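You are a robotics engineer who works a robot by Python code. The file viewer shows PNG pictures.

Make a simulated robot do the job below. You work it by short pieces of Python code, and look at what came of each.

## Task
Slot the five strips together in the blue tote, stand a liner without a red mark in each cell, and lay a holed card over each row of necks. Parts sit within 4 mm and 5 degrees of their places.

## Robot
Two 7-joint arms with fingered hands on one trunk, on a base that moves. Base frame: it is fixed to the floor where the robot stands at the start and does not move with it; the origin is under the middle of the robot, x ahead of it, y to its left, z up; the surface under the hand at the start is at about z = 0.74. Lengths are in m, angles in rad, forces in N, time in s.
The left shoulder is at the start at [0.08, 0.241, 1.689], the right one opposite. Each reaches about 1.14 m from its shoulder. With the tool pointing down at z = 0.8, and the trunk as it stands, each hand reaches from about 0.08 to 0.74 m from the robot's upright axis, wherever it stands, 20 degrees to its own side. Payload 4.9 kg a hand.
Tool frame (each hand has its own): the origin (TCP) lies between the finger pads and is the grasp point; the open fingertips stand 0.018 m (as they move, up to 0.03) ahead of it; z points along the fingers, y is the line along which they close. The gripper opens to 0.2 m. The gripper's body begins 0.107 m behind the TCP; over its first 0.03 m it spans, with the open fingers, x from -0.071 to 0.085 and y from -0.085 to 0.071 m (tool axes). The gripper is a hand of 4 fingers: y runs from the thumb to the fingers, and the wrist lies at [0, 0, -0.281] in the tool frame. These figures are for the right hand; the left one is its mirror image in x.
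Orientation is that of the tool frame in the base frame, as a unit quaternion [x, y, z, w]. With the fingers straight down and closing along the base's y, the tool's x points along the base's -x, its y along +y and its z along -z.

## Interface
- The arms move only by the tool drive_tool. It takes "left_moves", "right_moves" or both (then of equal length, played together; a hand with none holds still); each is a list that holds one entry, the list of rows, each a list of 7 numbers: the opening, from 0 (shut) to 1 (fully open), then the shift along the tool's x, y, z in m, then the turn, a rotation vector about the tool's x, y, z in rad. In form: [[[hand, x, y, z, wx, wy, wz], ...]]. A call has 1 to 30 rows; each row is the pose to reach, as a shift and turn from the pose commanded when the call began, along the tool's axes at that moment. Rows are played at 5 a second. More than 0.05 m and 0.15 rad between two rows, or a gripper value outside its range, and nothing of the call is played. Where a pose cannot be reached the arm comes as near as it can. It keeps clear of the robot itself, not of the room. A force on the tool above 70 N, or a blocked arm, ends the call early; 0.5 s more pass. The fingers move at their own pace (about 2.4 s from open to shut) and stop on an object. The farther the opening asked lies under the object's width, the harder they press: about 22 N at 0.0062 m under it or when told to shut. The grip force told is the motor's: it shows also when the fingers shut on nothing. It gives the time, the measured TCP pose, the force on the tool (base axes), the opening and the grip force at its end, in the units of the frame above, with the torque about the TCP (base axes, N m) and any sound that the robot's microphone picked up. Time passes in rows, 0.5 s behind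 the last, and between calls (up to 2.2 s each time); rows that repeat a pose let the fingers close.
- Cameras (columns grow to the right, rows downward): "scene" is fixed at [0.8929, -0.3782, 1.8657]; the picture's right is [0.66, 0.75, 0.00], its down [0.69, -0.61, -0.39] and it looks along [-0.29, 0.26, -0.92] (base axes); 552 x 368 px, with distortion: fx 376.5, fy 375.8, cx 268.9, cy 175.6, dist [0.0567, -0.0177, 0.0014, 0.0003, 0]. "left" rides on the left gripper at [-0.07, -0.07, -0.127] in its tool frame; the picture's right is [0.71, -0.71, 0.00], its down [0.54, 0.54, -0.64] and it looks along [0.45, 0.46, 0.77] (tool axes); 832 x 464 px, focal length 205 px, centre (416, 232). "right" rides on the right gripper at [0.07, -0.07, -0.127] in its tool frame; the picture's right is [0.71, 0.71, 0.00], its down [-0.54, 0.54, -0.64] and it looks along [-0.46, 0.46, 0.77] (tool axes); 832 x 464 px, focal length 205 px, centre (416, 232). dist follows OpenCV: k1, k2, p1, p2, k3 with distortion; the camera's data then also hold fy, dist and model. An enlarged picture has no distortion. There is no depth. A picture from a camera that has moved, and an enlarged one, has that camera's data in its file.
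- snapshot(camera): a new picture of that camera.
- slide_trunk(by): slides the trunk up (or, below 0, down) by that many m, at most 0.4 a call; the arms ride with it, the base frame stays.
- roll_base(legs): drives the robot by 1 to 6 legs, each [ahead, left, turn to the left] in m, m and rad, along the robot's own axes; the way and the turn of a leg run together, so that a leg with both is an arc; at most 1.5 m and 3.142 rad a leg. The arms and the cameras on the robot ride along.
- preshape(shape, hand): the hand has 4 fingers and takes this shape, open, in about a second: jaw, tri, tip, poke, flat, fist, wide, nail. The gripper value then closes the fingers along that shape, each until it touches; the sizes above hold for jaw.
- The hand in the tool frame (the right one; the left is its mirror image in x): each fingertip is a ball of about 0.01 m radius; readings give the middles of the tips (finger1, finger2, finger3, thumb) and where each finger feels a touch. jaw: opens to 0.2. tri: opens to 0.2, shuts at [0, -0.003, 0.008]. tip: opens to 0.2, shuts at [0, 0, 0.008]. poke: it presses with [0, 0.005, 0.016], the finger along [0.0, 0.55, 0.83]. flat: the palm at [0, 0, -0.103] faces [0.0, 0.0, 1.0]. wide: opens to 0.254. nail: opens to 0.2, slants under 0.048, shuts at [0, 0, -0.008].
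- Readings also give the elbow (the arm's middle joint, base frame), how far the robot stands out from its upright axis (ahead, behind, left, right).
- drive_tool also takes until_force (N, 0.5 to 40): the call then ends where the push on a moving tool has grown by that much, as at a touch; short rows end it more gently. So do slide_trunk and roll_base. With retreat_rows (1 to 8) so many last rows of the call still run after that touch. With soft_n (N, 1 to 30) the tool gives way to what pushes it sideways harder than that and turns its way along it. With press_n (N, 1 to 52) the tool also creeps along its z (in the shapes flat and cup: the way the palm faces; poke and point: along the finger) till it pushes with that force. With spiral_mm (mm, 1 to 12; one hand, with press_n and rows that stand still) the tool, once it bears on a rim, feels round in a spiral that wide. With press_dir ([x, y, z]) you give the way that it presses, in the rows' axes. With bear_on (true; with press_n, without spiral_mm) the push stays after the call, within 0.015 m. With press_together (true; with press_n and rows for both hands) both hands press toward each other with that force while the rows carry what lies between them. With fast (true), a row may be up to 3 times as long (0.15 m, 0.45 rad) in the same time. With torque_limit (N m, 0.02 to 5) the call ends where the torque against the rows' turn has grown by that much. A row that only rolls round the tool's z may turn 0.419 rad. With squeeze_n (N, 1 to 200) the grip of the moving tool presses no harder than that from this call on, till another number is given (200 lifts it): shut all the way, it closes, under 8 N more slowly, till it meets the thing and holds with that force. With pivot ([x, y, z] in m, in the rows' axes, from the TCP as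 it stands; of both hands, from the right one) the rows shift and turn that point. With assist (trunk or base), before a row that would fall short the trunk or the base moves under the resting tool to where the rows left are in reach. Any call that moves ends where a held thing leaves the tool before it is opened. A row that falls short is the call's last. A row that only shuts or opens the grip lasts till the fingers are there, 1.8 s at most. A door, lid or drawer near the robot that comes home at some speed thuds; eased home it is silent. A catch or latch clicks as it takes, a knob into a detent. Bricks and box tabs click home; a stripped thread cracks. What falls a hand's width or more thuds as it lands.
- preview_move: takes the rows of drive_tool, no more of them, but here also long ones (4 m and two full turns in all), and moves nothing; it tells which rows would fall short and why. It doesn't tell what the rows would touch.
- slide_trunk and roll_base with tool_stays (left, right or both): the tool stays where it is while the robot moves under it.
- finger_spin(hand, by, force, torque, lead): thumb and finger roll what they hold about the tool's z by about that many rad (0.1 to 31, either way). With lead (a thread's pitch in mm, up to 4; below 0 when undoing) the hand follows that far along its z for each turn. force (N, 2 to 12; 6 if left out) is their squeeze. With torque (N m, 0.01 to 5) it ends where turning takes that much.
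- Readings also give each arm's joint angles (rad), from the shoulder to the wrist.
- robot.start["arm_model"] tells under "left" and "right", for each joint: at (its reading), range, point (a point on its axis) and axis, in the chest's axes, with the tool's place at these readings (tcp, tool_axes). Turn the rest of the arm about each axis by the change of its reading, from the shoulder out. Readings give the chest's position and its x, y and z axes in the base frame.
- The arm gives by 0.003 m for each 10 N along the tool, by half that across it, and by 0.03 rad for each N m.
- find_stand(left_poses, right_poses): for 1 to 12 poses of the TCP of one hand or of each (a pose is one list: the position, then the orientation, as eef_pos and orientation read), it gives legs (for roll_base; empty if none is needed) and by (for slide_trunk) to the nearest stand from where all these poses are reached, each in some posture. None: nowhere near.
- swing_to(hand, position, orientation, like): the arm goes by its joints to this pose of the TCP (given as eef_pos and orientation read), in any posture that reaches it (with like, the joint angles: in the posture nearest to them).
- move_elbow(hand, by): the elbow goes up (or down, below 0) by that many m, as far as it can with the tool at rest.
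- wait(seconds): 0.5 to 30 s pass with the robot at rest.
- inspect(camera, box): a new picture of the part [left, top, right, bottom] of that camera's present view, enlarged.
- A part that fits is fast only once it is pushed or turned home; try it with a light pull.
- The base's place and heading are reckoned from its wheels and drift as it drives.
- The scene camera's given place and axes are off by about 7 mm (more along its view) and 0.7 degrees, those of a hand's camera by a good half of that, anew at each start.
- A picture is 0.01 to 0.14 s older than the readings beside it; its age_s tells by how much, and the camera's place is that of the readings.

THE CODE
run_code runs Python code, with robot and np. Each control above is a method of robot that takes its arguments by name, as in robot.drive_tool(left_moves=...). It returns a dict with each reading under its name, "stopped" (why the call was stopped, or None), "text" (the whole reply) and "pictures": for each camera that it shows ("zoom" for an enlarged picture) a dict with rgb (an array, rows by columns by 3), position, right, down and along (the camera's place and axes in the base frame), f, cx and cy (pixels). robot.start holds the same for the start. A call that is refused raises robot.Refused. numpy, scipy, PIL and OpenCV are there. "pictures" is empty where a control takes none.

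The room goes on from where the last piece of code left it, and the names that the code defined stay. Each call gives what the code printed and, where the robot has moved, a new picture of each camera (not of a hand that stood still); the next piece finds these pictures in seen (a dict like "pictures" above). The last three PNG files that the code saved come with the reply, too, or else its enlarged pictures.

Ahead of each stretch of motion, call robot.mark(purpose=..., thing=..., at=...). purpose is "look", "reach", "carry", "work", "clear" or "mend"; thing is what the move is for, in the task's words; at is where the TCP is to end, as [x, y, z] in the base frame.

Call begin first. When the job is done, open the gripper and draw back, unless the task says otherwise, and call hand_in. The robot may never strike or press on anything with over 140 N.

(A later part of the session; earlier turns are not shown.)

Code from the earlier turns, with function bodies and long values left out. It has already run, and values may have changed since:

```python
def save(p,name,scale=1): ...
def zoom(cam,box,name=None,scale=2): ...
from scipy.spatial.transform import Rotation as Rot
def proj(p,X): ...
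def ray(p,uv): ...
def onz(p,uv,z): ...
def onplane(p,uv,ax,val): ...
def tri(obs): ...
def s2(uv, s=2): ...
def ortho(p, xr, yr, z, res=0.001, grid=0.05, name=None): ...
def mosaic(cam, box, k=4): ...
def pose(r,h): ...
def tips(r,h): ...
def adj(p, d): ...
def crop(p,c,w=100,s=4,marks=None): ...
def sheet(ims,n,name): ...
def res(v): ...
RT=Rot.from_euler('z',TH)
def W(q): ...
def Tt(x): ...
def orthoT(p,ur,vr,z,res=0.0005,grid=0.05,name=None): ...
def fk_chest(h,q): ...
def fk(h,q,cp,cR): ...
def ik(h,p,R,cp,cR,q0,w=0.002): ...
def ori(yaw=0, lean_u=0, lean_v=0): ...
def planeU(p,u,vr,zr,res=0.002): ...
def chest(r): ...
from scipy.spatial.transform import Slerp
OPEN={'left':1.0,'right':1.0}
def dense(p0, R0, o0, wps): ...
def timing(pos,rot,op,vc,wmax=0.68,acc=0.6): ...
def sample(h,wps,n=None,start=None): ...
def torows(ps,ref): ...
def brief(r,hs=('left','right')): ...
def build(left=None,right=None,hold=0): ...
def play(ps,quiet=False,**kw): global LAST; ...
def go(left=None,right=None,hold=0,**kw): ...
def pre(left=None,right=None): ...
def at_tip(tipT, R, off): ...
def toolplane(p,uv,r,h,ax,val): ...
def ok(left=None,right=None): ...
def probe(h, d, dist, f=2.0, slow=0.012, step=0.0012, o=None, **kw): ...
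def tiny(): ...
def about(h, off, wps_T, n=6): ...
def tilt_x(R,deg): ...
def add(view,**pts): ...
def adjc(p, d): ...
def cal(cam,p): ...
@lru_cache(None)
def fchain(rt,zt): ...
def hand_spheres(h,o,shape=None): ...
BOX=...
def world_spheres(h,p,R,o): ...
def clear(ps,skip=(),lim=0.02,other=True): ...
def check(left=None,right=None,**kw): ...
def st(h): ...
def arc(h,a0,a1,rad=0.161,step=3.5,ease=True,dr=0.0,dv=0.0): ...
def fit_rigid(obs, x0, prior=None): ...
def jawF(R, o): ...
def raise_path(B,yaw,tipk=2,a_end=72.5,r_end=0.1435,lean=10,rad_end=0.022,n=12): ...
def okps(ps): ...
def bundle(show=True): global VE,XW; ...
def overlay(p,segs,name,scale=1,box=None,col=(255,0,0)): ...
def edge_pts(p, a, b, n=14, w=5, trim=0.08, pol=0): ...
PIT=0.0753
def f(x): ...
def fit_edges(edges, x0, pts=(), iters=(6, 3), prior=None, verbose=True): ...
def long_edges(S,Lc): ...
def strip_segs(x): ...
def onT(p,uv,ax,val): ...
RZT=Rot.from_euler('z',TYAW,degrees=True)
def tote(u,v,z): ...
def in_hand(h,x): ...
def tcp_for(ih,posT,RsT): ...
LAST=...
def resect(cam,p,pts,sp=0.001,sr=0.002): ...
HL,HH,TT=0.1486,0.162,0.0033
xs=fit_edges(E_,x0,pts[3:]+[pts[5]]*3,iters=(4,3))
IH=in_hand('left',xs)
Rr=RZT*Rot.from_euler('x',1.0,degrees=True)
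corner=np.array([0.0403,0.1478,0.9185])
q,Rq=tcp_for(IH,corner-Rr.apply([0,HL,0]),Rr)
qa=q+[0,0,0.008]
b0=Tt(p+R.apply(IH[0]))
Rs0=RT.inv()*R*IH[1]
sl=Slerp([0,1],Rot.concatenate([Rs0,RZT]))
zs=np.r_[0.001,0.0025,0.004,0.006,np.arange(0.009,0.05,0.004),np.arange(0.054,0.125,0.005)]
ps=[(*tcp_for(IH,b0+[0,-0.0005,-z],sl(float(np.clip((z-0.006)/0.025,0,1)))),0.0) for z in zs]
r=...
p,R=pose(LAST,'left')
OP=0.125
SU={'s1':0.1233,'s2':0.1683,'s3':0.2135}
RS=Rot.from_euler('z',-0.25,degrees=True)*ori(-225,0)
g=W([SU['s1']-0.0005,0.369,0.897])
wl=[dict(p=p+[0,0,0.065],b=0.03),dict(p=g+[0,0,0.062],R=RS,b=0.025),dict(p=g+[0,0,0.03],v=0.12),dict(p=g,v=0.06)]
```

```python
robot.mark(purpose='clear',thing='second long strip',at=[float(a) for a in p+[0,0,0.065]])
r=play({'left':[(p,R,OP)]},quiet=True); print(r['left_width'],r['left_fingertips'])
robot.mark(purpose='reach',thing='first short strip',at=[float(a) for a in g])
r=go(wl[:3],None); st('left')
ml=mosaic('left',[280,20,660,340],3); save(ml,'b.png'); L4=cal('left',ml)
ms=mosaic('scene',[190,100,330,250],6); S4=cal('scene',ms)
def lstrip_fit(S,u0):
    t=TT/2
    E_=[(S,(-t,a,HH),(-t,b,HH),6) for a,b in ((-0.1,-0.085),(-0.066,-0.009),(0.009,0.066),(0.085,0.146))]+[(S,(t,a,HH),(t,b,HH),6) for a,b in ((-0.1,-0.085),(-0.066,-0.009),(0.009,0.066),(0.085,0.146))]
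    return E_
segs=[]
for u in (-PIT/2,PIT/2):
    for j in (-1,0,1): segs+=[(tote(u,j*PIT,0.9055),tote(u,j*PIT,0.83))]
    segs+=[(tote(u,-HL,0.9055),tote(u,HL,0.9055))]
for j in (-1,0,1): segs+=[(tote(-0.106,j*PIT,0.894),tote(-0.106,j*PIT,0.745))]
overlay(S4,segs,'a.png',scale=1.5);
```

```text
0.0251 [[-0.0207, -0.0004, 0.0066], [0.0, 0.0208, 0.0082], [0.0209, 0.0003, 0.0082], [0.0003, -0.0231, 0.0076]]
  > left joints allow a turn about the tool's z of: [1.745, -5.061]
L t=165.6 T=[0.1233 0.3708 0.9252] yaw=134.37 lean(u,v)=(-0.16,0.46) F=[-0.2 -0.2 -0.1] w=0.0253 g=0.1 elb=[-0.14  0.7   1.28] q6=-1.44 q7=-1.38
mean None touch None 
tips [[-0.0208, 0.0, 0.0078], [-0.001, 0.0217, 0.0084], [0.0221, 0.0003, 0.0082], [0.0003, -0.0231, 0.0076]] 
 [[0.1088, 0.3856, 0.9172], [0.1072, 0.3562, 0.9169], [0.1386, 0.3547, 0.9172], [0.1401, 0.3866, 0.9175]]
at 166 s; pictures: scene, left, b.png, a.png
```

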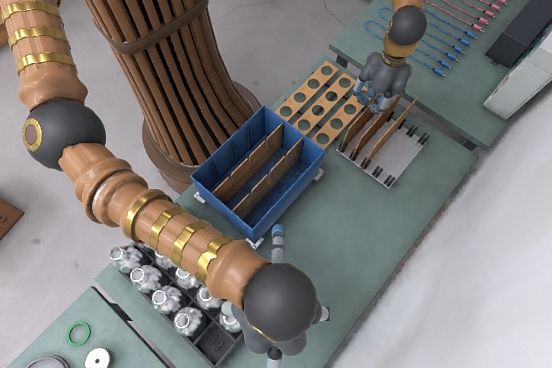

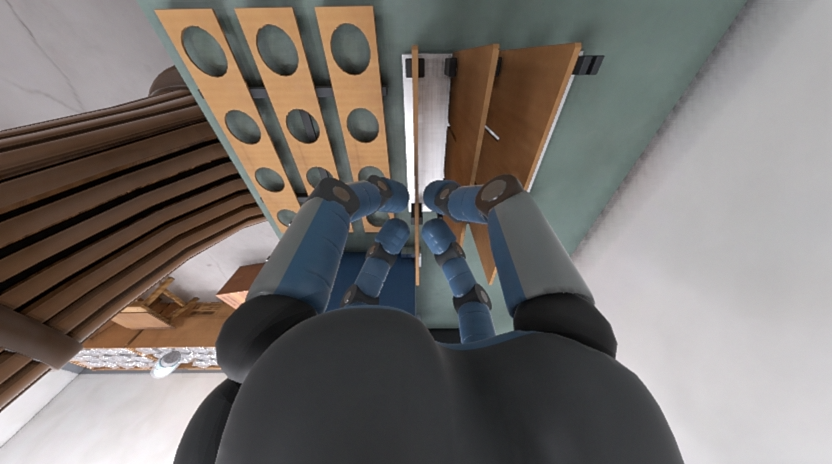

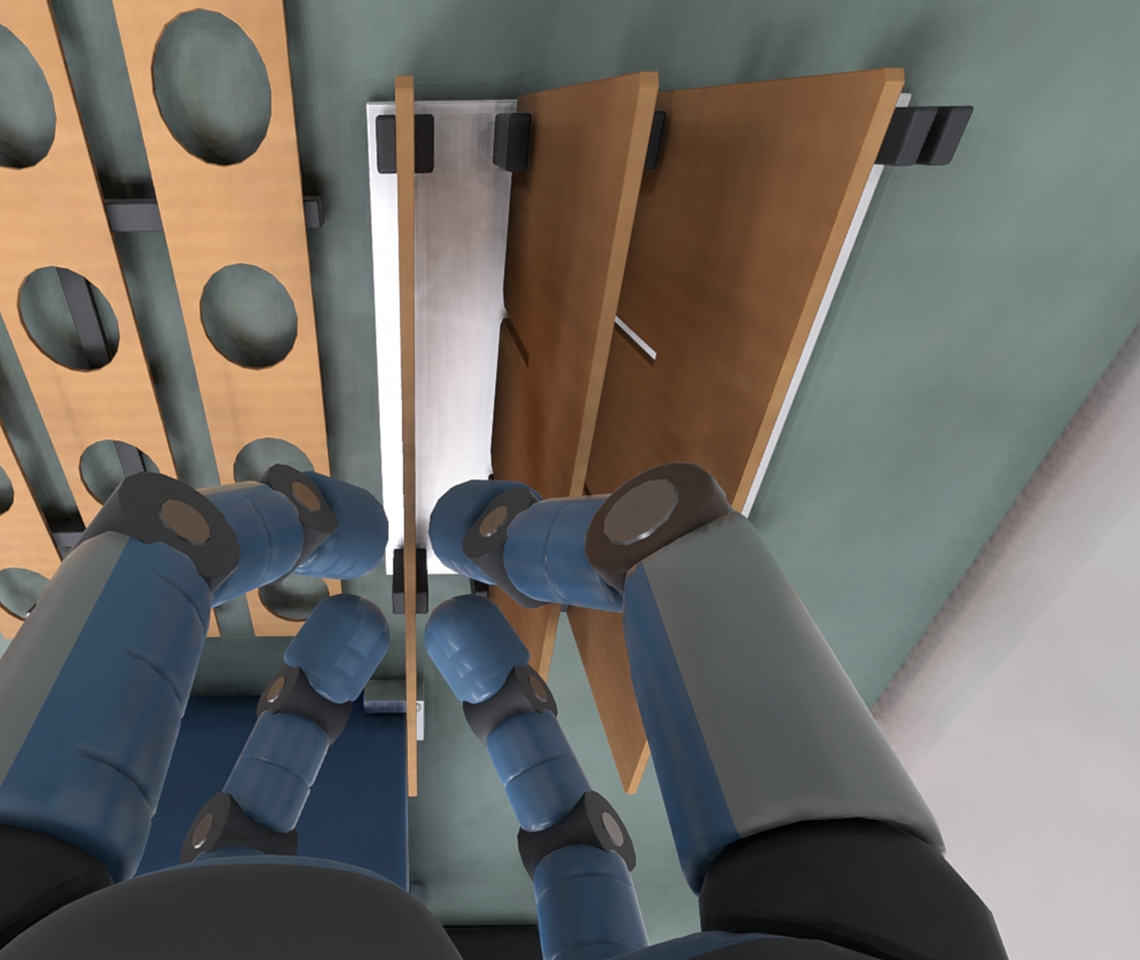

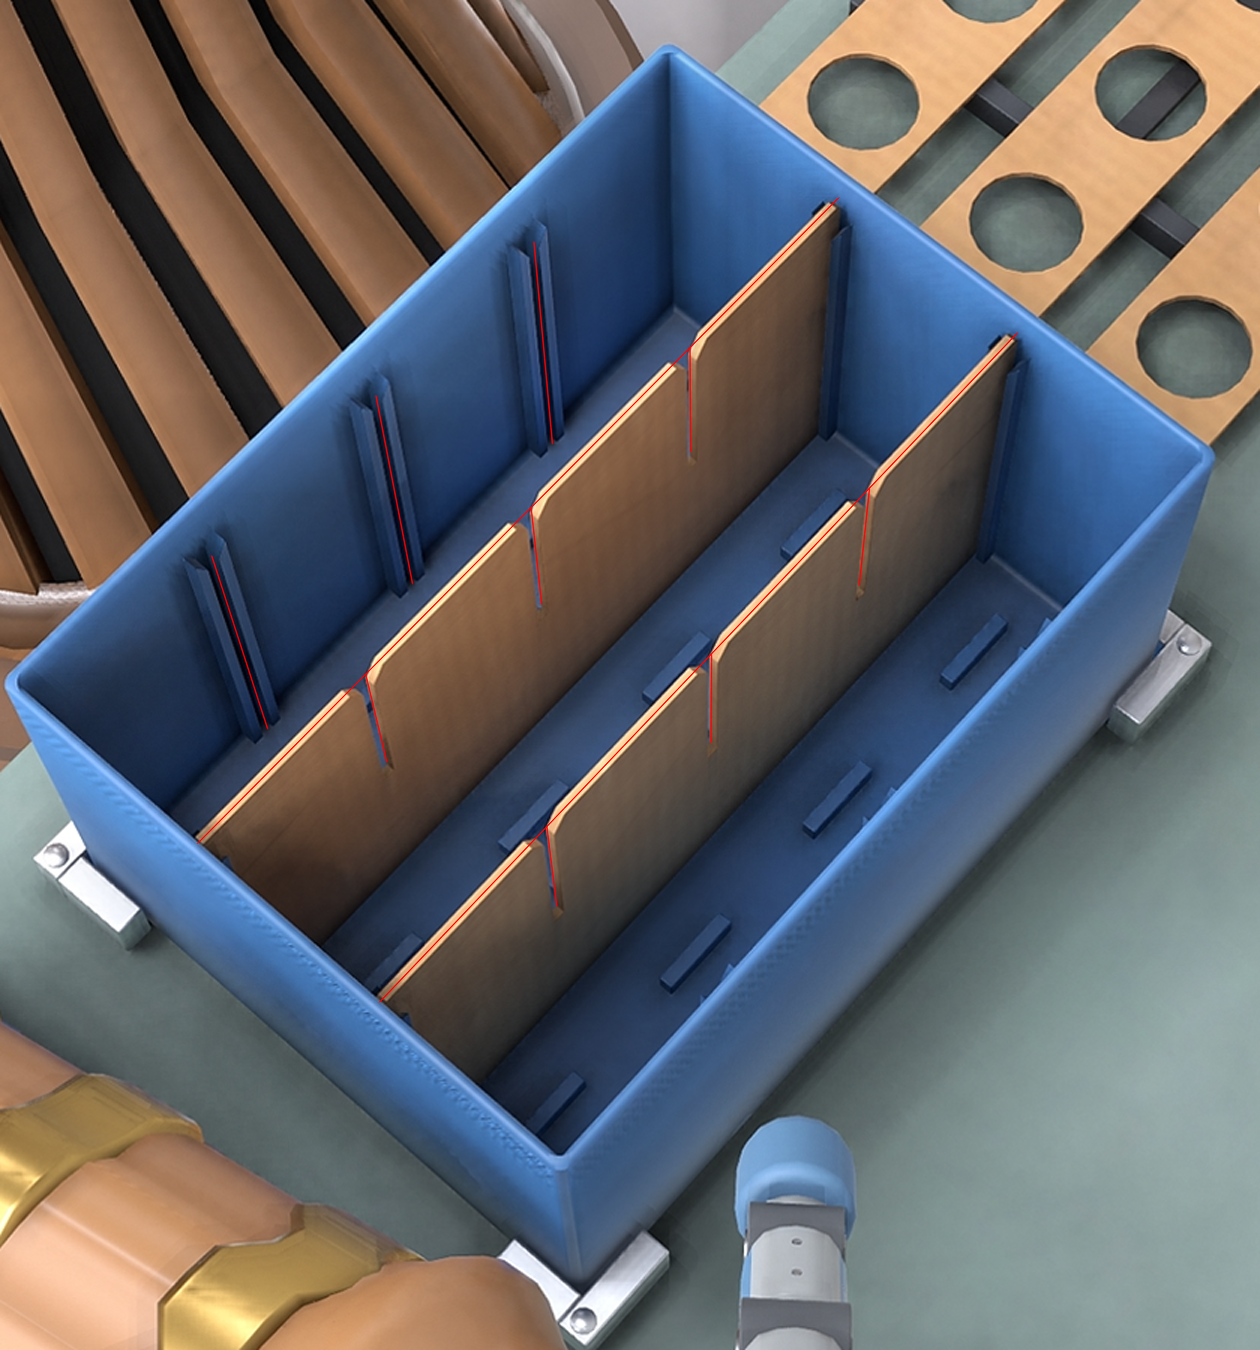

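```python
for k,a,b in (('s1',(404,76),(413,796)),('s2',(649,72),None),('s3',(895,69),(632,793))): print(k,Tt(onz(L4,a,0.903)),b and Tt(onz(L4,b,0.903)))
g=W([0.1238,0.369,0.897]); p,R=pose(LAST,'left'); Rg=Rot.from_euler('z',-0.1,degrees=True)*ori(-225,0)
ps=build([dict(p=g,R=Rg,v=0.06)])['left']; ps+=[(g,Rg,0.0)]*3
r=play({'left':ps},squeeze_n=18); st('left')
```

```text
s1 [0.1241 0.4786 0.903 ] [0.1235 0.2534 0.903 ]
s2 [0.1697 0.4784 0.903 ] None
s3 [0.2154 0.4782 0.903 ] [0.216  0.2532 0.903 ]
  > left joints allow a turn about the tool's z of: [1.745, -5.061]
L t=168.2 T=[0.1228 0.3694 0.8988] yaw=134.88 lean(u,v)=(-0.10,-0.21) F=[-1.1 -0.4  0.5] w=0.0091 g=17.7 elb=[-0.14  0.68  1.27] q6=-1.41 q7=-1.37
mean [ 0.088  -0.0212  0.15  ] touch [[-0.0067, -0.0014, 0.0059], [0.0011, 0.0074, 0.0053], [0.0064, 0.0019, 0.0071], [-0.002, -0.0065, 0.0071]] 
tips [[-0.0118, 0.0015, 0.0059], [-0.0014, 0.0119, 0.0063], [0.0108, -0.0004, 0.0069], [0.0006, -0.011, 0.0071]] 
 [[0.1134, 0.3768, 0.8929], [0.1134, 0.362, 0.8925], [0.1307, 0.3621, 0.8919], [0.131, 0.3768, 0.8917]]
at 168 s; pictures: scene, left
```

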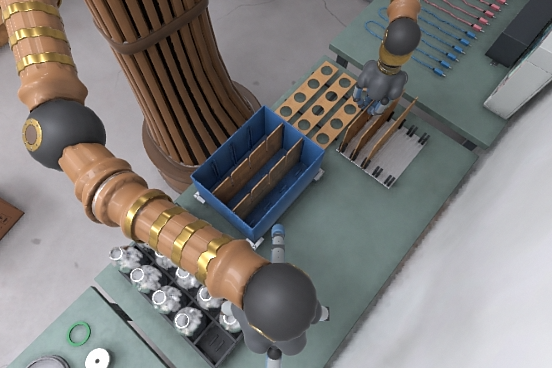

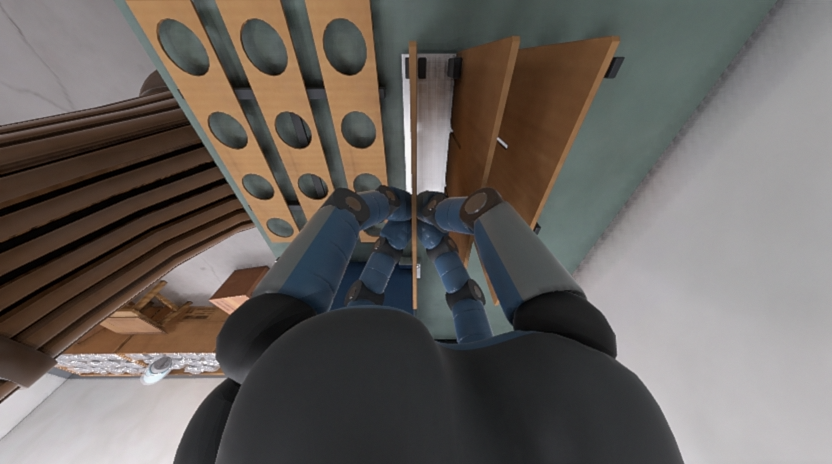

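```python
def short_ok(ps,ih0):
    pass
p,R=pose(LAST,'left'); RX=RZT*ori(-135,0)
def carry_short(j):
    p,R=pose(LAST,'left'); e=W(tote(0,j*PIT,1.081))
    return [dict(p=p+[0,0,0.04],v=0.08),dict(p=p+[0,0,0.197],b=0.02),dict(p=e+[0,0,0.012],R=RX,b=0.012),dict(p=e,v=0.08)]
wl=carry_short(-1); del BOX['s1']
check(wl,None)
robot.mark(purpose='carry',thing='first short strip',at=[float(a) for a in W(tote(0,-PIT,0.897))])
r=go(wl,None); st('left')
ms=mosaic('scene',[180,95,320,250],6); save(ms,'a.png')
ml=mosaic('left',[260,20,600,340],4); save(ml,'b.png')
```

```text
20 rows; near: {('left', 's2'): (0.0161, 'f0', 0)}
reach True
  > left joints allow a turn about the tool's z of: [3.84, -2.269]
L t=172.7 T=[ 0.0049 -0.0787  1.08  ] yaw=-135.10 lean(u,v)=(0.36,0.00) F=[ 0.3 -0.2 -1.1] w=0.0082 g=17.8 elb=[-0.01  0.33  1.31] q6=-1.74 q7=0.85
mean None touch [[-0.0075, -0.0035, 0.0073], [0.0018, 0.0072, 0.0059], [0.0066, 0.0014, 0.0072], [-0.0009, -0.0063, 0.0064]] 
tips [[-0.0115, -0.0003, 0.0065], [-0.0014, 0.0119, 0.0063], [0.0108, -0.0004, 0.0069], [0.0006, -0.011, 0.0071]] 
 [[-0.0035, -0.0866, 1.0736], [0.0122, -0.0881, 1.0737], [0.0122, -0.0708, 1.0731], [-0.0025, -0.0705, 1.0729]]
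at 173 s; pictures: scene, left, a.png, b.png
```

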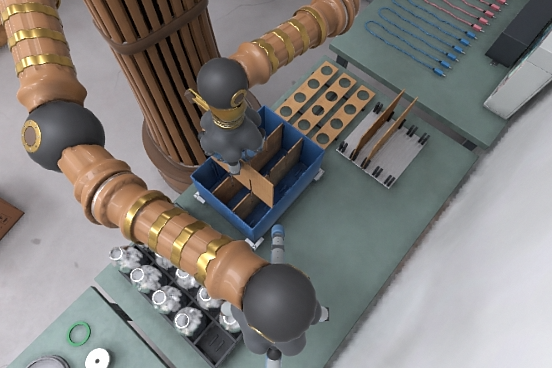

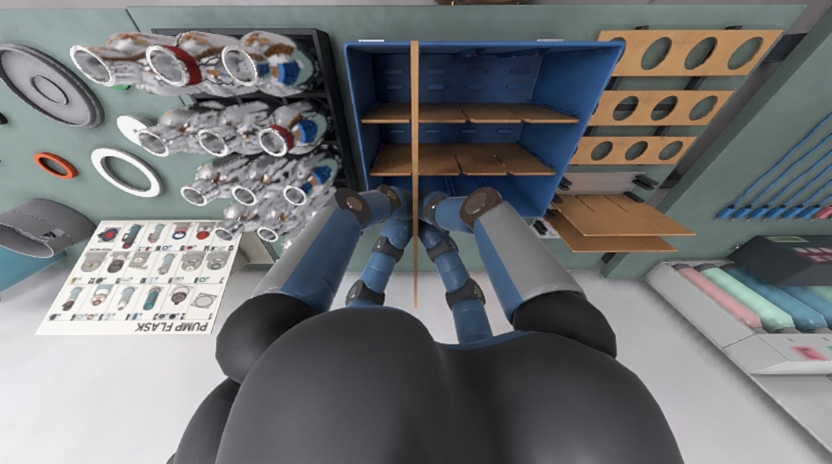

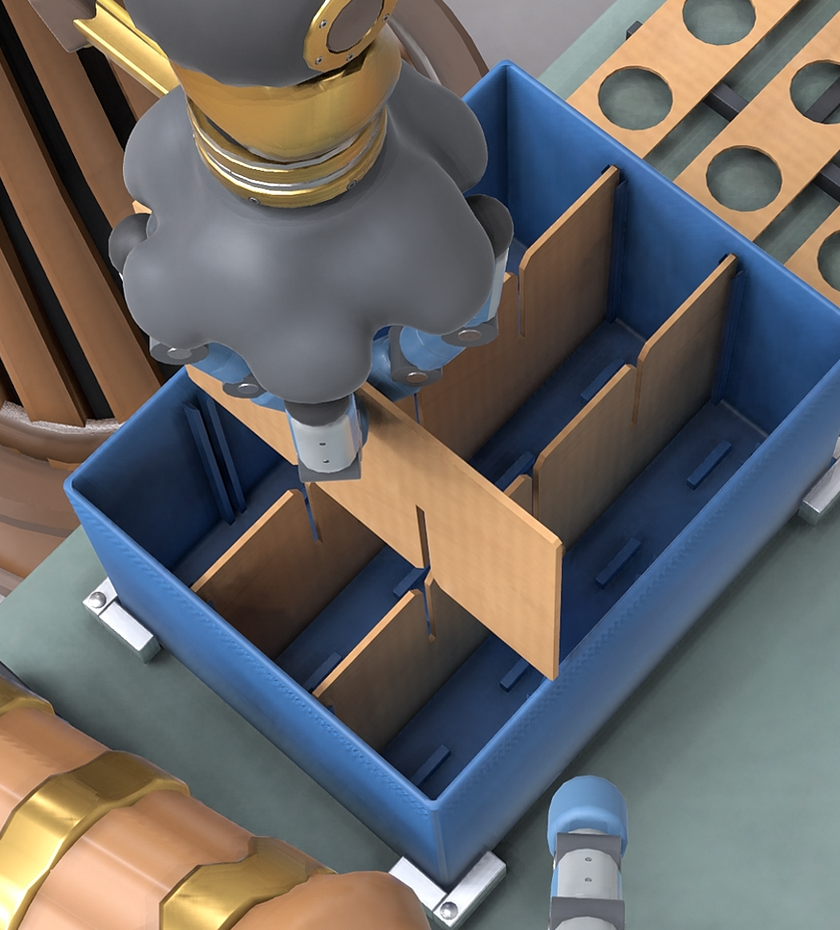

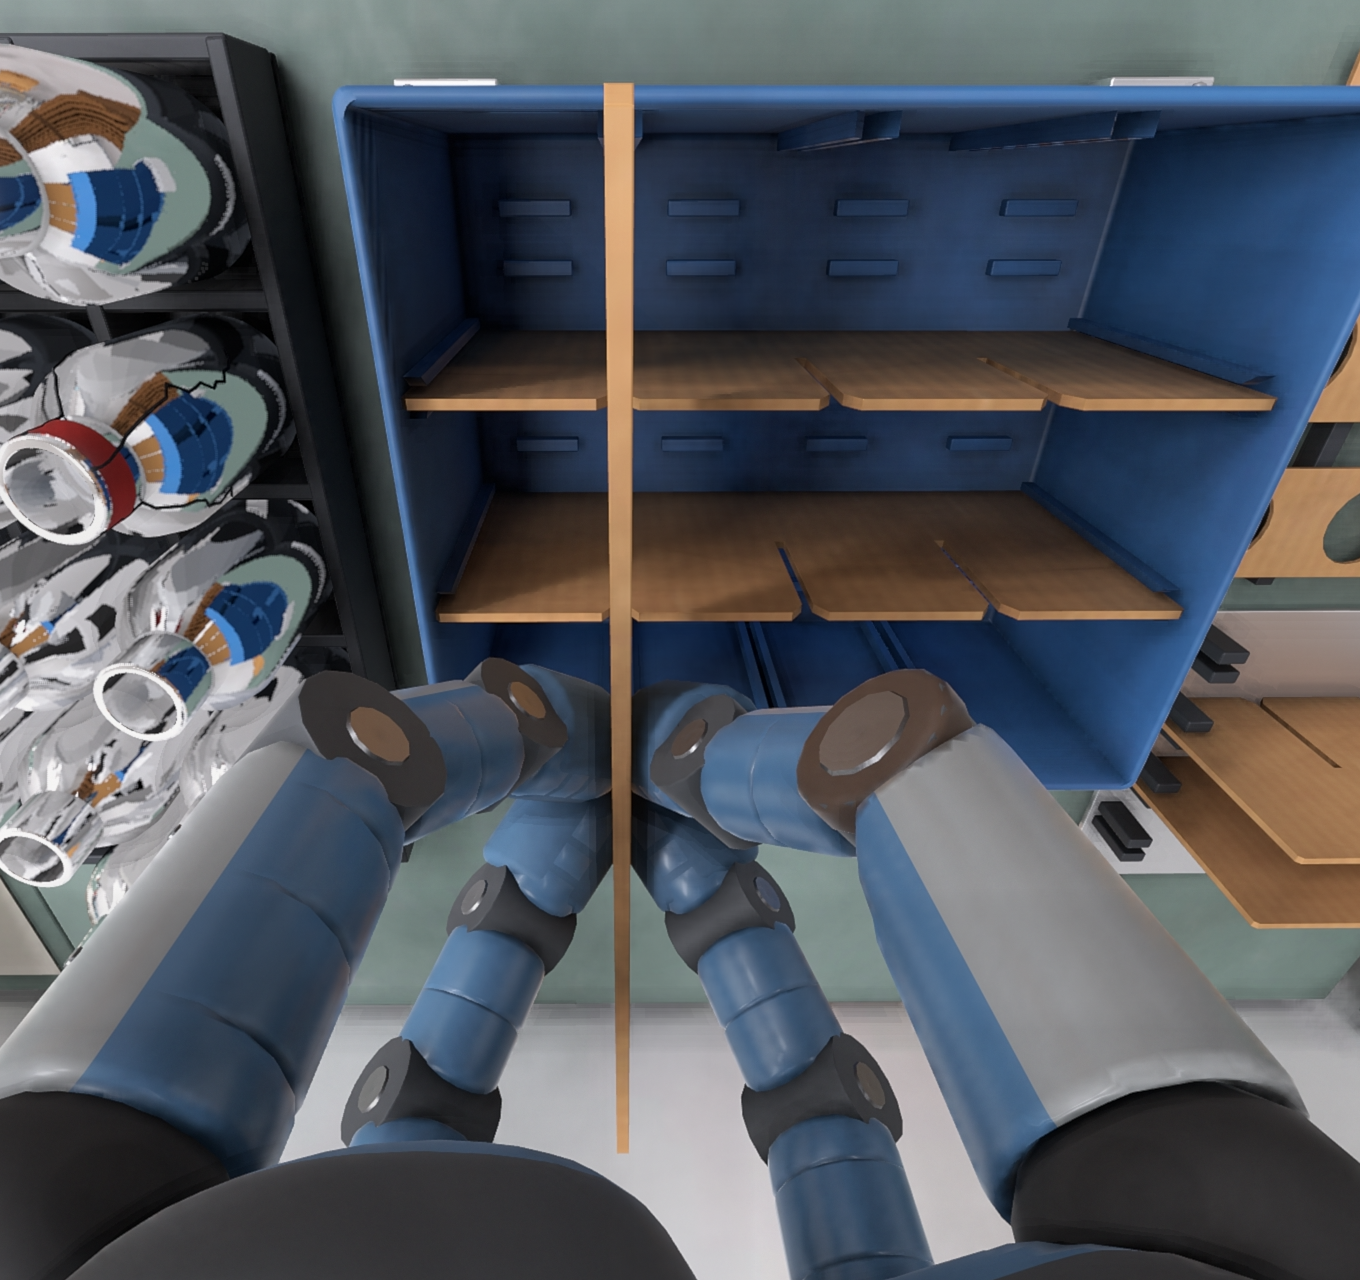

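```python
L5=resect('left',ml,dict(q02aR=(668,208),q02aL=(739,208),q02bR=(667,268),q02bL=(735,268),q01aR=(837,208),q01aL=(908,208),q01bR=(830,268),q01bL=(897,268),q00aR=(1005,208),q00aL=(1077,208),q00bR=(991,268),q00bL=(1058,268),q12bR=(662,445),q12bL=(722,445),q11bR=(807,445),q11bL=(867,445),q10bR=(952,445),q10bL=(1011,445)))
S5=cal('scene',ms); print(Tt(L5['position']))
for nm,a,b in (('near outer',(-0.1135,-0.06,0.913),(-0.1135,0.08,0.913)),('near inner',(-0.1095,-0.06,0.913),(-0.1095,0.08,0.913))):
    e=edge_pts(L5,a,b,n=6,w=7); print(nm,np.round([Tt(onz(L5,x[1],0.913))[:2] for x in e],4).tolist())
print('long tops',[Tt(onz(L5,uv,0.9045)).round(4).tolist() for uv in ((700,405),(1200,404),(700,617),(1100,615))])
print('slot3 mouths',[Tt(onz(L5,uv,0.9045)).round(4).tolist() for uv in ((598,405),(640,405),(603,617),(637,617))],'channel',[Tt(onz(L5,uv,0.894)).round(4).tolist() for uv in ((598,140),(642,140))])
SL=0.111; t=TT/2
def short_fit(S,Lc,pts,x0,free=False):
    sl=(lambda x:x[6]) if free else (lambda x:SL)
    E_=[(S,lambda x:(-sl(x),-t,0),lambda x:(-PIT/2-0.012,-t,0),6),(S,lambda x:(-0.02,-t,0),lambda x:(PIT/2-0.009,-t,0),8),(S,lambda x:(PIT/2+0.009,-t,0),lambda x:(sl(x),-t,0),10),
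        (S,lambda x:(sl(x),t,0),lambda x:(sl(x),t,HH),12),(S,lambda x:(0.04,t,HH),lambda x:(sl(x),t,HH),10),
        (Lc,lambda x:(-sl(x),t,HH),lambda x:(-0.04,t,HH),12),(Lc,lambda x:(-sl(x),-t,HH),lambda x:(-0.04,-t,HH),12),(Lc,lambda x:(0.03,t,HH),lambda x:(sl(x),t,HH),8),(Lc,lambda x:(0.03,-t,HH),lambda x:(sl(x),-t,HH),8)]
    return fit_edges(E_,x0,pts,iters=(5,3))
pts=[(S5,np.array((554.,680)),lambda x:(x[6],-t,0)),(S5,np.array((187.,367)),lambda x:(-x[6],-t,0)),(S5,np.array((420.,506)),(PIT/2,-t,HH/2)),(L5,np.array((619.,84)),lambda x:(-x[6],0,HH-0.0015)),(L5,np.array((623.,1153)),lambda x:(x[6]-0.0015,0,HH))]
x0=fit_edges([],[0.004,-0.078,0.926,0,0,0,0.111],pts,iters=(1,),prior=lambda x:np.r_[x[3:6]/0.01,(x[6]-0.111)/0.001])
xs=short_fit(S5,L5,pts,x0,free=True)
def short_segs(x):
    R=Rot.from_rotvec(x[3:6]); out=[]
    for a in (-t,t):
        c=[x[:3]+R.apply(q) for q in ((-SL,a,0),(SL,a,0),(SL,a,HH),(-SL,a,HH))]; out+=[(c[i],c[(i+1)%4]) for i in range(4)]
    return out
overlay(S5,short_segs(xs),'a.png',scale=2,box=(110,180,640,720));
```

```text
resect [-0.0004 -0.0007  0.0007  0.0004 -0.0008 -0.0016] 2.0
[-0.0954 -0.0776  1.2122]
near outer [[-0.1144, -0.0489], [-0.1143, -0.0254], [-0.1141, -0.0019], [-0.114, 0.0216], [-0.1139, 0.0451], [-0.1136, 0.0687]]
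near inner [[-0.1092, -0.0017], [-0.1096, 0.0217], [-0.1097, 0.0452], [-0.1088, 0.0691]]
long tops [[-0.0359, -0.0505, 0.9045], [-0.035, 0.1185, 0.9045], [0.0392, -0.0465, 0.9045], [0.0397, 0.1119, 0.9045]]
slot3 mouths [[-0.0361, -0.0848, 0.9045], [-0.036, -0.0707, 0.9045], [0.0389, -0.0848, 0.9045], [0.039, -0.0714, 0.9045]] channel [[-0.1039, -0.0833, 0.894], [-0.1038, -0.0703, 0.894]]
res [(2, -0.7, 0.5), (2, 0.3, 0.5), (2, 0.5, 0.1), (2, 0.0, 0.1), (2, 0.0, 0.1), (4, 0.8, 0.7)]
sd [0.5393 0.6748 0.5777] [0.2523 0.2719 0.1057] [0.5049]
pose [ 0.0061 -0.0764  0.9272] [ 0.5   0.81 -0.26] [0.1118]
res [(6, -0.3, 0.0), (8, 0.0, 0.0), (10, -0.0, 0.1), (12, -0.0, 0.2), (10, 0.1, 0.1), (12, 0.2, 0.5), (12, -0.2, 0.1), (8, -0.0, 0.2), (8, -0.2, 0.1), (2, 0.1, 1.2), (2, 3.8, 3.0), (2, 0.6, 1.0), (2, -0.4, 0.3), (2, 2.1, 2.3)]
sd [0.3704 0.1434 0.4765] [0.0489 0.1707 0.0256] [0.1385]
pose [ 0.0082 -0.0788  0.928 ] [-0.29 -0.27 -0.26] [0.1109]
at 173 s; pictures: a.png
```

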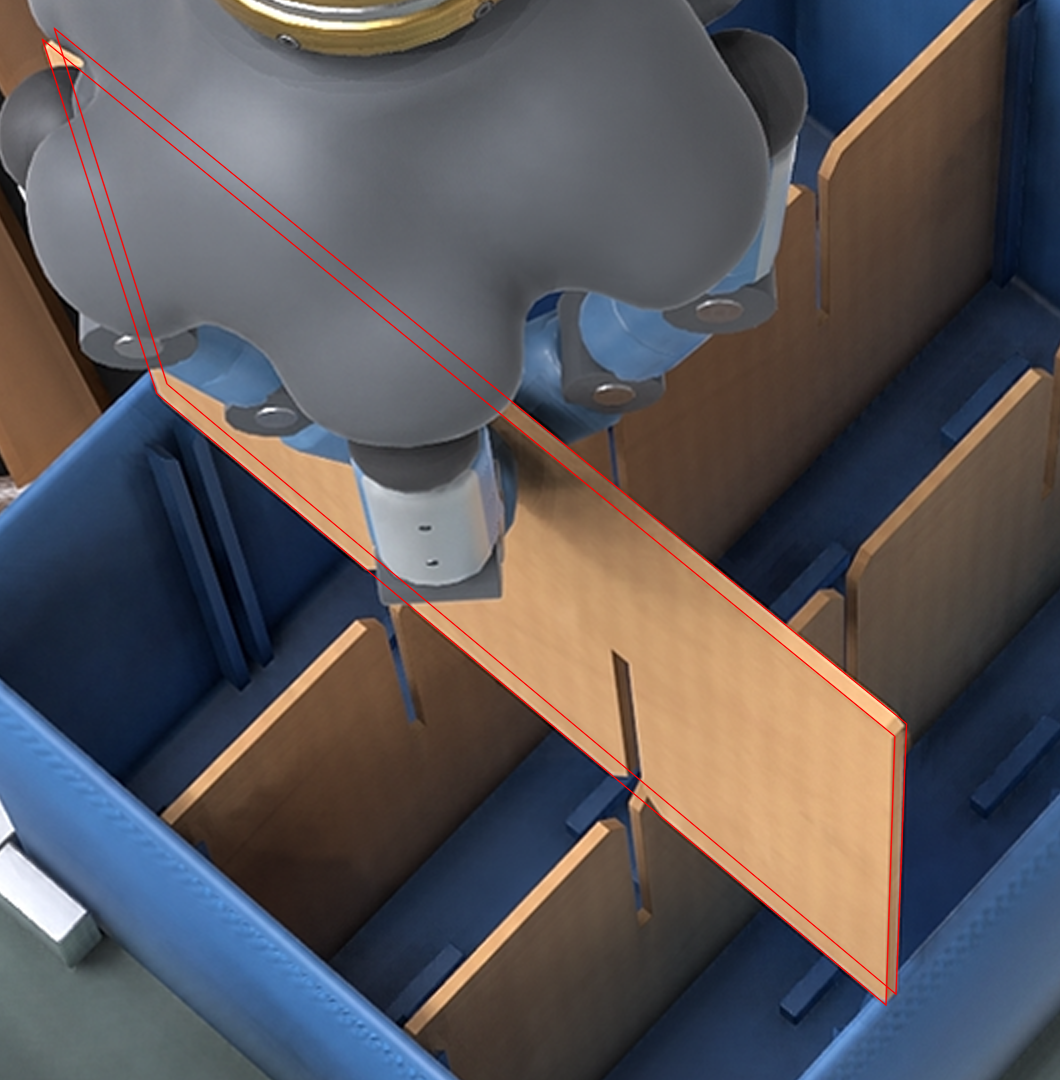

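```python
RIM=0.9145
def pose_now(ih):
    p,R=pose(LAST,'left'); return Tt(p+R.apply(ih[0])),RT.inv()*R*ih[1]
def short_stage1(j,dv=0.0):
    Rr=RZT*Rot.from_euler('y',1.5,degrees=True); c=tote(-0.0018,j*PIT+dv,RIM+0.0005)
    q,Rq=tcp_for(IH,c,Rr); p,R=pose(LAST,'left'); qa=q+[0,0,0.0075]
    ps=[(p+(qa-p)*0.5,Slerp([0,1],Rot.concatenate([R,Rq]))(0.5),0.0),(qa,Rq,0.0)]+[(q+[0,0,z],Rq,0.0) for z in (0.005,0.003,0.0015,0)]
    r=play({'left':ps},until_force=2.5); b,Rs=pose_now(IH); print('want',c,'is',b,np.degrees(Rs.as_rotvec()),'corners z',(b+Rs.apply([SL,0,0]))[2],(b+Rs.apply([-SL,0,0]))[2])
def short_stage2(j,dv=0.0,du=0.0008):
    b0,Rs0=pose_now(IH); sl=Slerp([0,1],Rot.concatenate([Rs0,RZT])); c=tote(du,j*PIT+dv,0); c1=tote(0,j*PIT+dv,0)
    ps=[(*tcp_for(IH,np.r_[b0[:2]+(c[:2]-b0[:2])*s,b0[2]],Rs0),0.0) for s in (0.6,1.0)]
    for z in np.r_[0.0015,0.003,0.005,0.008,np.arange(0.011,0.04,0.004),np.arange(0.044,0.12,0.005)]:
        s=float(np.clip((z-0.004)/0.016,0,1)); ps.append((*tcp_for(IH,np.r_[c[:2]+(c1[:2]-c[:2])*s,b0[2]-z],sl(s)),0.0))
    r=play({'left':ps[:30]},until_force=4); print(pose_now(IH)[0],r['left_moment']); return r
def short_stage3(j,dv=0.0):
    b1,_=pose_now(IH); c=tote(0,j*PIT+dv,0.7385)
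    r=probe('left',RT.apply(c-b1),np.linalg.norm(c-b1),f=5,slow=0.012,step=0.002); print(pose_now(IH)[0],r['left_moment']); return r
IH=in_hand('left',xs)
short_stage1(-1,-0.0003)
ps_=cal('scene',zoom('scene',[195,140,290,220],'a.png',2))
```

```text
> left joints allow a turn about the tool's z of: [3.84, -2.269]
L t=174.4 T=[ 0.0018 -0.0792  1.0655] yaw=-135.26 lean(u,v)=(2.00,-0.53) F=[-0.3 -0.4 -0.1] w=0.0082 g=17.6 elb=[-0.02  0.34  1.3 ] q6=-1.73 q7=0.83
want [ 0.0001 -0.0774  0.915 ] is [ 0.0008 -0.0779  0.9135] [ 0.2406  1.3612 -0.4079] corners z 0.910821947372647 0.9160987924240324
at 174 s; pictures: scene, left, a.png
```

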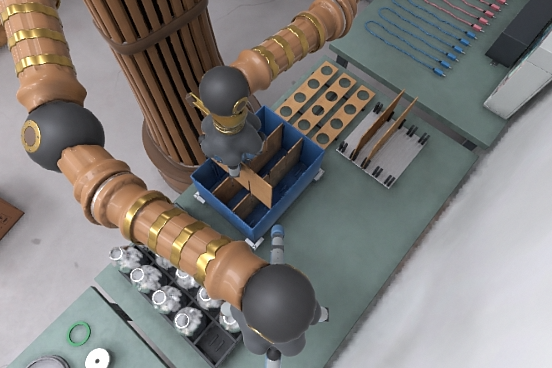

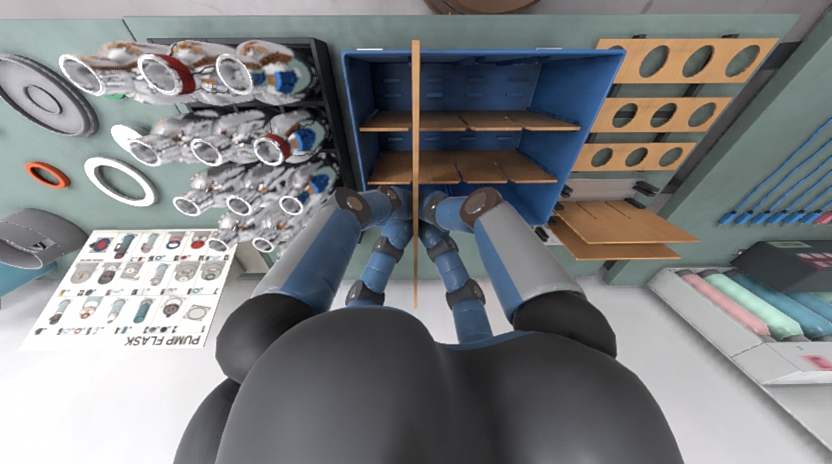

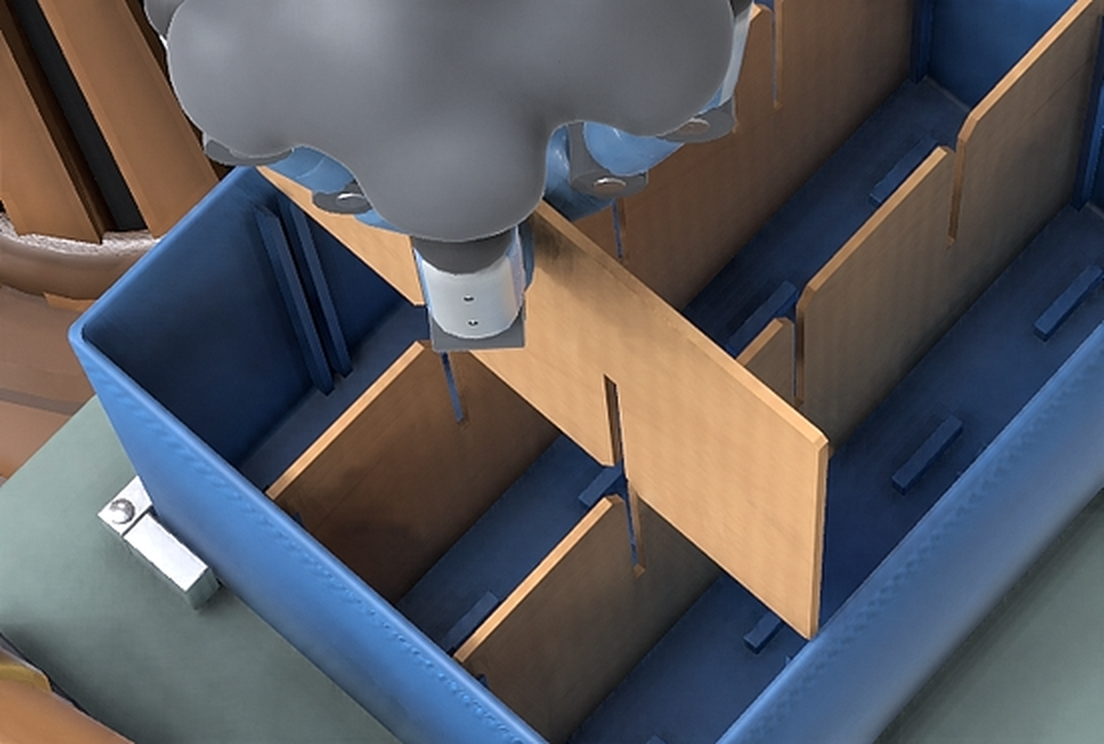

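```python
import inspect as _i
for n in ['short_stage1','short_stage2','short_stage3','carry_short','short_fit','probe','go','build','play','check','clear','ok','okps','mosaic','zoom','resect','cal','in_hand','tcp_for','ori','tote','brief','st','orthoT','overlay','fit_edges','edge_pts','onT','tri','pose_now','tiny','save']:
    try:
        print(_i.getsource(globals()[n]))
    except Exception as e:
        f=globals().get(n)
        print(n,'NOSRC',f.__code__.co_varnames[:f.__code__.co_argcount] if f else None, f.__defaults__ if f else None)
print(st('left')); print(st('right'))
print(list(BOX.keys()))
```

```text
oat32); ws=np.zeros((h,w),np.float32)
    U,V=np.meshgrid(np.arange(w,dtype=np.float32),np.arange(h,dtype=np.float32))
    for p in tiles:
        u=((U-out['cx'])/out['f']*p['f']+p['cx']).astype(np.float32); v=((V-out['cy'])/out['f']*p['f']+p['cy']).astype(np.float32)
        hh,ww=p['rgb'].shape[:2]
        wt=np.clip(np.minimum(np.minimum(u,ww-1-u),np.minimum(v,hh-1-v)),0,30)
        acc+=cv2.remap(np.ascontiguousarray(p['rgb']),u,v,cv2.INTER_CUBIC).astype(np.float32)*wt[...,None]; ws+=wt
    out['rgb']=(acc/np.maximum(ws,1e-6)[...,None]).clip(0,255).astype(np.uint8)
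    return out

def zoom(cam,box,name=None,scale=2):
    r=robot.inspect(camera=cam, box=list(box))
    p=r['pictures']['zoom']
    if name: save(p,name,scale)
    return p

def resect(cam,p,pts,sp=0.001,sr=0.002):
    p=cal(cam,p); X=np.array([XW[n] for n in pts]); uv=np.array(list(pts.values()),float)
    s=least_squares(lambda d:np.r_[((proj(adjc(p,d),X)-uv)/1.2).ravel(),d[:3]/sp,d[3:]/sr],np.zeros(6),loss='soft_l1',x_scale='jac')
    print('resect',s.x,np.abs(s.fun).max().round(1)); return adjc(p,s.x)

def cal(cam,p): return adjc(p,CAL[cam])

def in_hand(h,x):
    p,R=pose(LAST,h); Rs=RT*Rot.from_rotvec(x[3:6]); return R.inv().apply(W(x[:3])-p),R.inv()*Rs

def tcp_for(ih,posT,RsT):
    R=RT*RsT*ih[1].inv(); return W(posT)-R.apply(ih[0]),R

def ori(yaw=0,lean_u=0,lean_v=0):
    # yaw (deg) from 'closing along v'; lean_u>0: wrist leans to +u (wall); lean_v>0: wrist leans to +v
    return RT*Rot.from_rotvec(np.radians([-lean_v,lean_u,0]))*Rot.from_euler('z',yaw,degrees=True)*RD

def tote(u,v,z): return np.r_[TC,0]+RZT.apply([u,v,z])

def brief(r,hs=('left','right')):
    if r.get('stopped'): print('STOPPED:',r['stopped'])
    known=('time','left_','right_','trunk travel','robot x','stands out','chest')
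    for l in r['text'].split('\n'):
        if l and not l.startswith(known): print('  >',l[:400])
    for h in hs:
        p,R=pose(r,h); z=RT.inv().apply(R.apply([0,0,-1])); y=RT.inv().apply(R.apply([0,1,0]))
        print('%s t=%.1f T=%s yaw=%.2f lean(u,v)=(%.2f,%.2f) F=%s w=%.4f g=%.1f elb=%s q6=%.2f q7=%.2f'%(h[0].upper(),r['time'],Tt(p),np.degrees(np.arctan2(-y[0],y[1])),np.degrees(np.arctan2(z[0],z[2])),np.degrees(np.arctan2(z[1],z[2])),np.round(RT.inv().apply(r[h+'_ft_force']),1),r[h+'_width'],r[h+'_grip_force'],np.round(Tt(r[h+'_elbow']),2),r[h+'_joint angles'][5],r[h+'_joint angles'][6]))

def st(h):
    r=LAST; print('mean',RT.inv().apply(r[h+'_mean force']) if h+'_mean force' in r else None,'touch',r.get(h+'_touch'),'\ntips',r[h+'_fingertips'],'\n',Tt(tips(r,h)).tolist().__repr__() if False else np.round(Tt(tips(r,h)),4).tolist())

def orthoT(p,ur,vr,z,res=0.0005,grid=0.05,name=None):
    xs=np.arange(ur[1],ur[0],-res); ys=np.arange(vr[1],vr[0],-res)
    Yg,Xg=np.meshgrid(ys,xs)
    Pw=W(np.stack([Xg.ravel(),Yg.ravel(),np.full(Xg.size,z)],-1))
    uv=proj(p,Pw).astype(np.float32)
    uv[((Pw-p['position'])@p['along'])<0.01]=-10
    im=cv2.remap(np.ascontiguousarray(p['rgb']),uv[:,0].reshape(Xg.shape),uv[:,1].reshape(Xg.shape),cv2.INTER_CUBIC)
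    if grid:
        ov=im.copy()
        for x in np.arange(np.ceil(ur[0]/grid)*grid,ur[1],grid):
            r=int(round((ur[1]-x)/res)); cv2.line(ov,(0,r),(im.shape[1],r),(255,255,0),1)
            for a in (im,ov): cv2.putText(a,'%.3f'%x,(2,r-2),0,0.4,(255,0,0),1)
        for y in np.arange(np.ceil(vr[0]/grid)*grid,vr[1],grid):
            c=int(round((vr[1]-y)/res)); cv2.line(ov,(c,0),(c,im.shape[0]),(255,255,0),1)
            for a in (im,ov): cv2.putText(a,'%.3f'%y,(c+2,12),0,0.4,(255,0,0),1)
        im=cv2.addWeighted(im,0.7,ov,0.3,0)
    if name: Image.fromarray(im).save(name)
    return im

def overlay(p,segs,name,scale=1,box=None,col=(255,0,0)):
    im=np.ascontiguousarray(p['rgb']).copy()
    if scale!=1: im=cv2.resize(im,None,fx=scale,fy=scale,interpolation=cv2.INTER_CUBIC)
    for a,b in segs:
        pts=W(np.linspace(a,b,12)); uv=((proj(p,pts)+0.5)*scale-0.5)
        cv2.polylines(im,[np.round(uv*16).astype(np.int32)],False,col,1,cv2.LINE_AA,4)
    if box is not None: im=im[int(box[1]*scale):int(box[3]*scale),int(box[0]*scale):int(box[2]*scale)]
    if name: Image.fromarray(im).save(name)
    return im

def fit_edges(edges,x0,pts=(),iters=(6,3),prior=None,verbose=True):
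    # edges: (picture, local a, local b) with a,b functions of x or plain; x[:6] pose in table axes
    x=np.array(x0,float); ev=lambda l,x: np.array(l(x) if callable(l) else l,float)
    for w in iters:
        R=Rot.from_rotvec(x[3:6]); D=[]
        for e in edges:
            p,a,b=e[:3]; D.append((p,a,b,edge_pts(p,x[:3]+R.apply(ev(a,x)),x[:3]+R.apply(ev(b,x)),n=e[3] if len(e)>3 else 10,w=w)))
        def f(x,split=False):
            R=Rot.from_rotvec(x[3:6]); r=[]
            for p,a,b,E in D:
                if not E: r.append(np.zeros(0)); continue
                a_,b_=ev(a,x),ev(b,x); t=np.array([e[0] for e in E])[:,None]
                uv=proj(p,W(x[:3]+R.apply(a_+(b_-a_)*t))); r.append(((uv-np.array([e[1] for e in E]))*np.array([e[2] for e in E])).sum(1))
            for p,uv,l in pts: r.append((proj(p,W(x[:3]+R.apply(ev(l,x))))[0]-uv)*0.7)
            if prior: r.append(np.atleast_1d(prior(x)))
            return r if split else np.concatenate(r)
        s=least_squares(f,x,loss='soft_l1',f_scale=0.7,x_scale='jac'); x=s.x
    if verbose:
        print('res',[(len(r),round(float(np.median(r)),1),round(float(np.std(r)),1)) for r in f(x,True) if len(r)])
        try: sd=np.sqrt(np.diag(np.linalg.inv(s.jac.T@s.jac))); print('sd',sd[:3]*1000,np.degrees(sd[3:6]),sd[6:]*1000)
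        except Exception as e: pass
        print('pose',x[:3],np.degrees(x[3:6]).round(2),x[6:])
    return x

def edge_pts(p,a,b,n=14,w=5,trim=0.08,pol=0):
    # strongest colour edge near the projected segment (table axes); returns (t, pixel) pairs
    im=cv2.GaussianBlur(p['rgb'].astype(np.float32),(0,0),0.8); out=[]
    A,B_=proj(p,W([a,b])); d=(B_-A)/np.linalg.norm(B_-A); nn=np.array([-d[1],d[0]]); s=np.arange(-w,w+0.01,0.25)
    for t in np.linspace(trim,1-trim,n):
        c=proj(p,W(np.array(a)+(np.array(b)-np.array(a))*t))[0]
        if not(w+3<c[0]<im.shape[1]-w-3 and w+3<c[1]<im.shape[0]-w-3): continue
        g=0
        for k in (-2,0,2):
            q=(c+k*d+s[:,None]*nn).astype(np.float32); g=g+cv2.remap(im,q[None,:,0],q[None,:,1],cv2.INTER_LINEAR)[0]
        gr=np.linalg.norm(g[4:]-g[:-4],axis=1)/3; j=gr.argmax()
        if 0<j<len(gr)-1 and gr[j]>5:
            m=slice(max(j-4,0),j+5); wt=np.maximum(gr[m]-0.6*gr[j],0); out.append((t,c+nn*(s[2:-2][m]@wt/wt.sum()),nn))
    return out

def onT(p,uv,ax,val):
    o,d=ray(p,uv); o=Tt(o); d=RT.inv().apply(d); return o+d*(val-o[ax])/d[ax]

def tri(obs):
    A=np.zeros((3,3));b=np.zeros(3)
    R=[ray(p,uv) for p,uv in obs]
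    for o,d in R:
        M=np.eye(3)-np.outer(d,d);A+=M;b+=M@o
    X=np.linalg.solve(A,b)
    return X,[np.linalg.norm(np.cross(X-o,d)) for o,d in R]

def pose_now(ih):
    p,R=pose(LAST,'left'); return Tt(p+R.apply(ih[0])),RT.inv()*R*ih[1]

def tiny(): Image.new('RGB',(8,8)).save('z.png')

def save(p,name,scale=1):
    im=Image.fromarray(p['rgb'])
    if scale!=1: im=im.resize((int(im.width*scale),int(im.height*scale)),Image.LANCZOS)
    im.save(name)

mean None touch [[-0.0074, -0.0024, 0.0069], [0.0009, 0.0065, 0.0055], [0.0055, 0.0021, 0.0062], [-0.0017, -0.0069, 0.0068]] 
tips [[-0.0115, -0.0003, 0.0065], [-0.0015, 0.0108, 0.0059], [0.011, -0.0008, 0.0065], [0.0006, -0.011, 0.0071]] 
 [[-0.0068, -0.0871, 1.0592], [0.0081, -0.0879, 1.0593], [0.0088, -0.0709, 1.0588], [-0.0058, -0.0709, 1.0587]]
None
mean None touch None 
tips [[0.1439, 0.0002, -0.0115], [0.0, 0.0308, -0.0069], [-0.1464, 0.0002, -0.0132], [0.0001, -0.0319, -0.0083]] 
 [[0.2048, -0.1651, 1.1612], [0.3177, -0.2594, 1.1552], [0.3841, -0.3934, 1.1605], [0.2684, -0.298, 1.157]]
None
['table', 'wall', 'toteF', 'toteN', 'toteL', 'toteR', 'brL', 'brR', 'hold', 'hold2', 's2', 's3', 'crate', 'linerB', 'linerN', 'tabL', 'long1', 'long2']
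at 174 s; pictures: none, as the robot has not moved
```

```python
print(BOX)
p=zoom('scene',[0,0,552,368],'sc.png',2)
p=zoom('left',[0,0,832,464],'l.png',1.5)
```

```text
{'table': (-0.165, 0.47, -0.55, 0.545, 0.5, 0.7403), 'wall': (0.485, 0.6, -2, 2, 0, 3), 'toteF': (0.112, 0.119, -0.158, 0.155, 0.7, 0.916), 'toteN': (-0.116, -0.109, -0.158, 0.155, 0.7, 0.916), 'toteL': (-0.116, 0.119, 0.146, 0.155, 0.7, 0.916), 'toteR': (-0.116, 0.119, -0.158, -0.15, 0.7, 0.916), 'brL': (0.09, 0.131, 0.12, 0.168, 0.7, 0.76), 'brR': (0.09, 0.131, -0.168, -0.123, 0.7, 0.76), 'hold': (0.105, 0.314, 0.261, 0.29, 0.7, 0.774), 'hold2': (0.105, 0.314, 0.45, 0.485, 0.7, 0.774), 's2': (0.163, 0.17, 0.257, 0.485, 0.7, 0.904), 's3': (0.208, 0.215, 0.257, 0.485, 0.7, 0.904), 'crate': (-0.14, 0.262, -0.465, -0.217, 0.7, 0.795), 'linerB': (-0.13, 0.254, -0.456, -0.228, 0.7, 0.895), 'linerN': (-0.114, 0.238, -0.44, -0.244, 0.7, 0.932), 'tabL': (-0.17, 0.47, 0.575, 1.5, 0.5, 0.79), 'long1': (-0.0385, -0.0325, -0.15, 0.148, 0.7, 0.905), 'long2': (0.037, 0.043, -0.15, 0.148, 0.7, 0.906)}
at 174 s; pictures: sc.png, l.png
```

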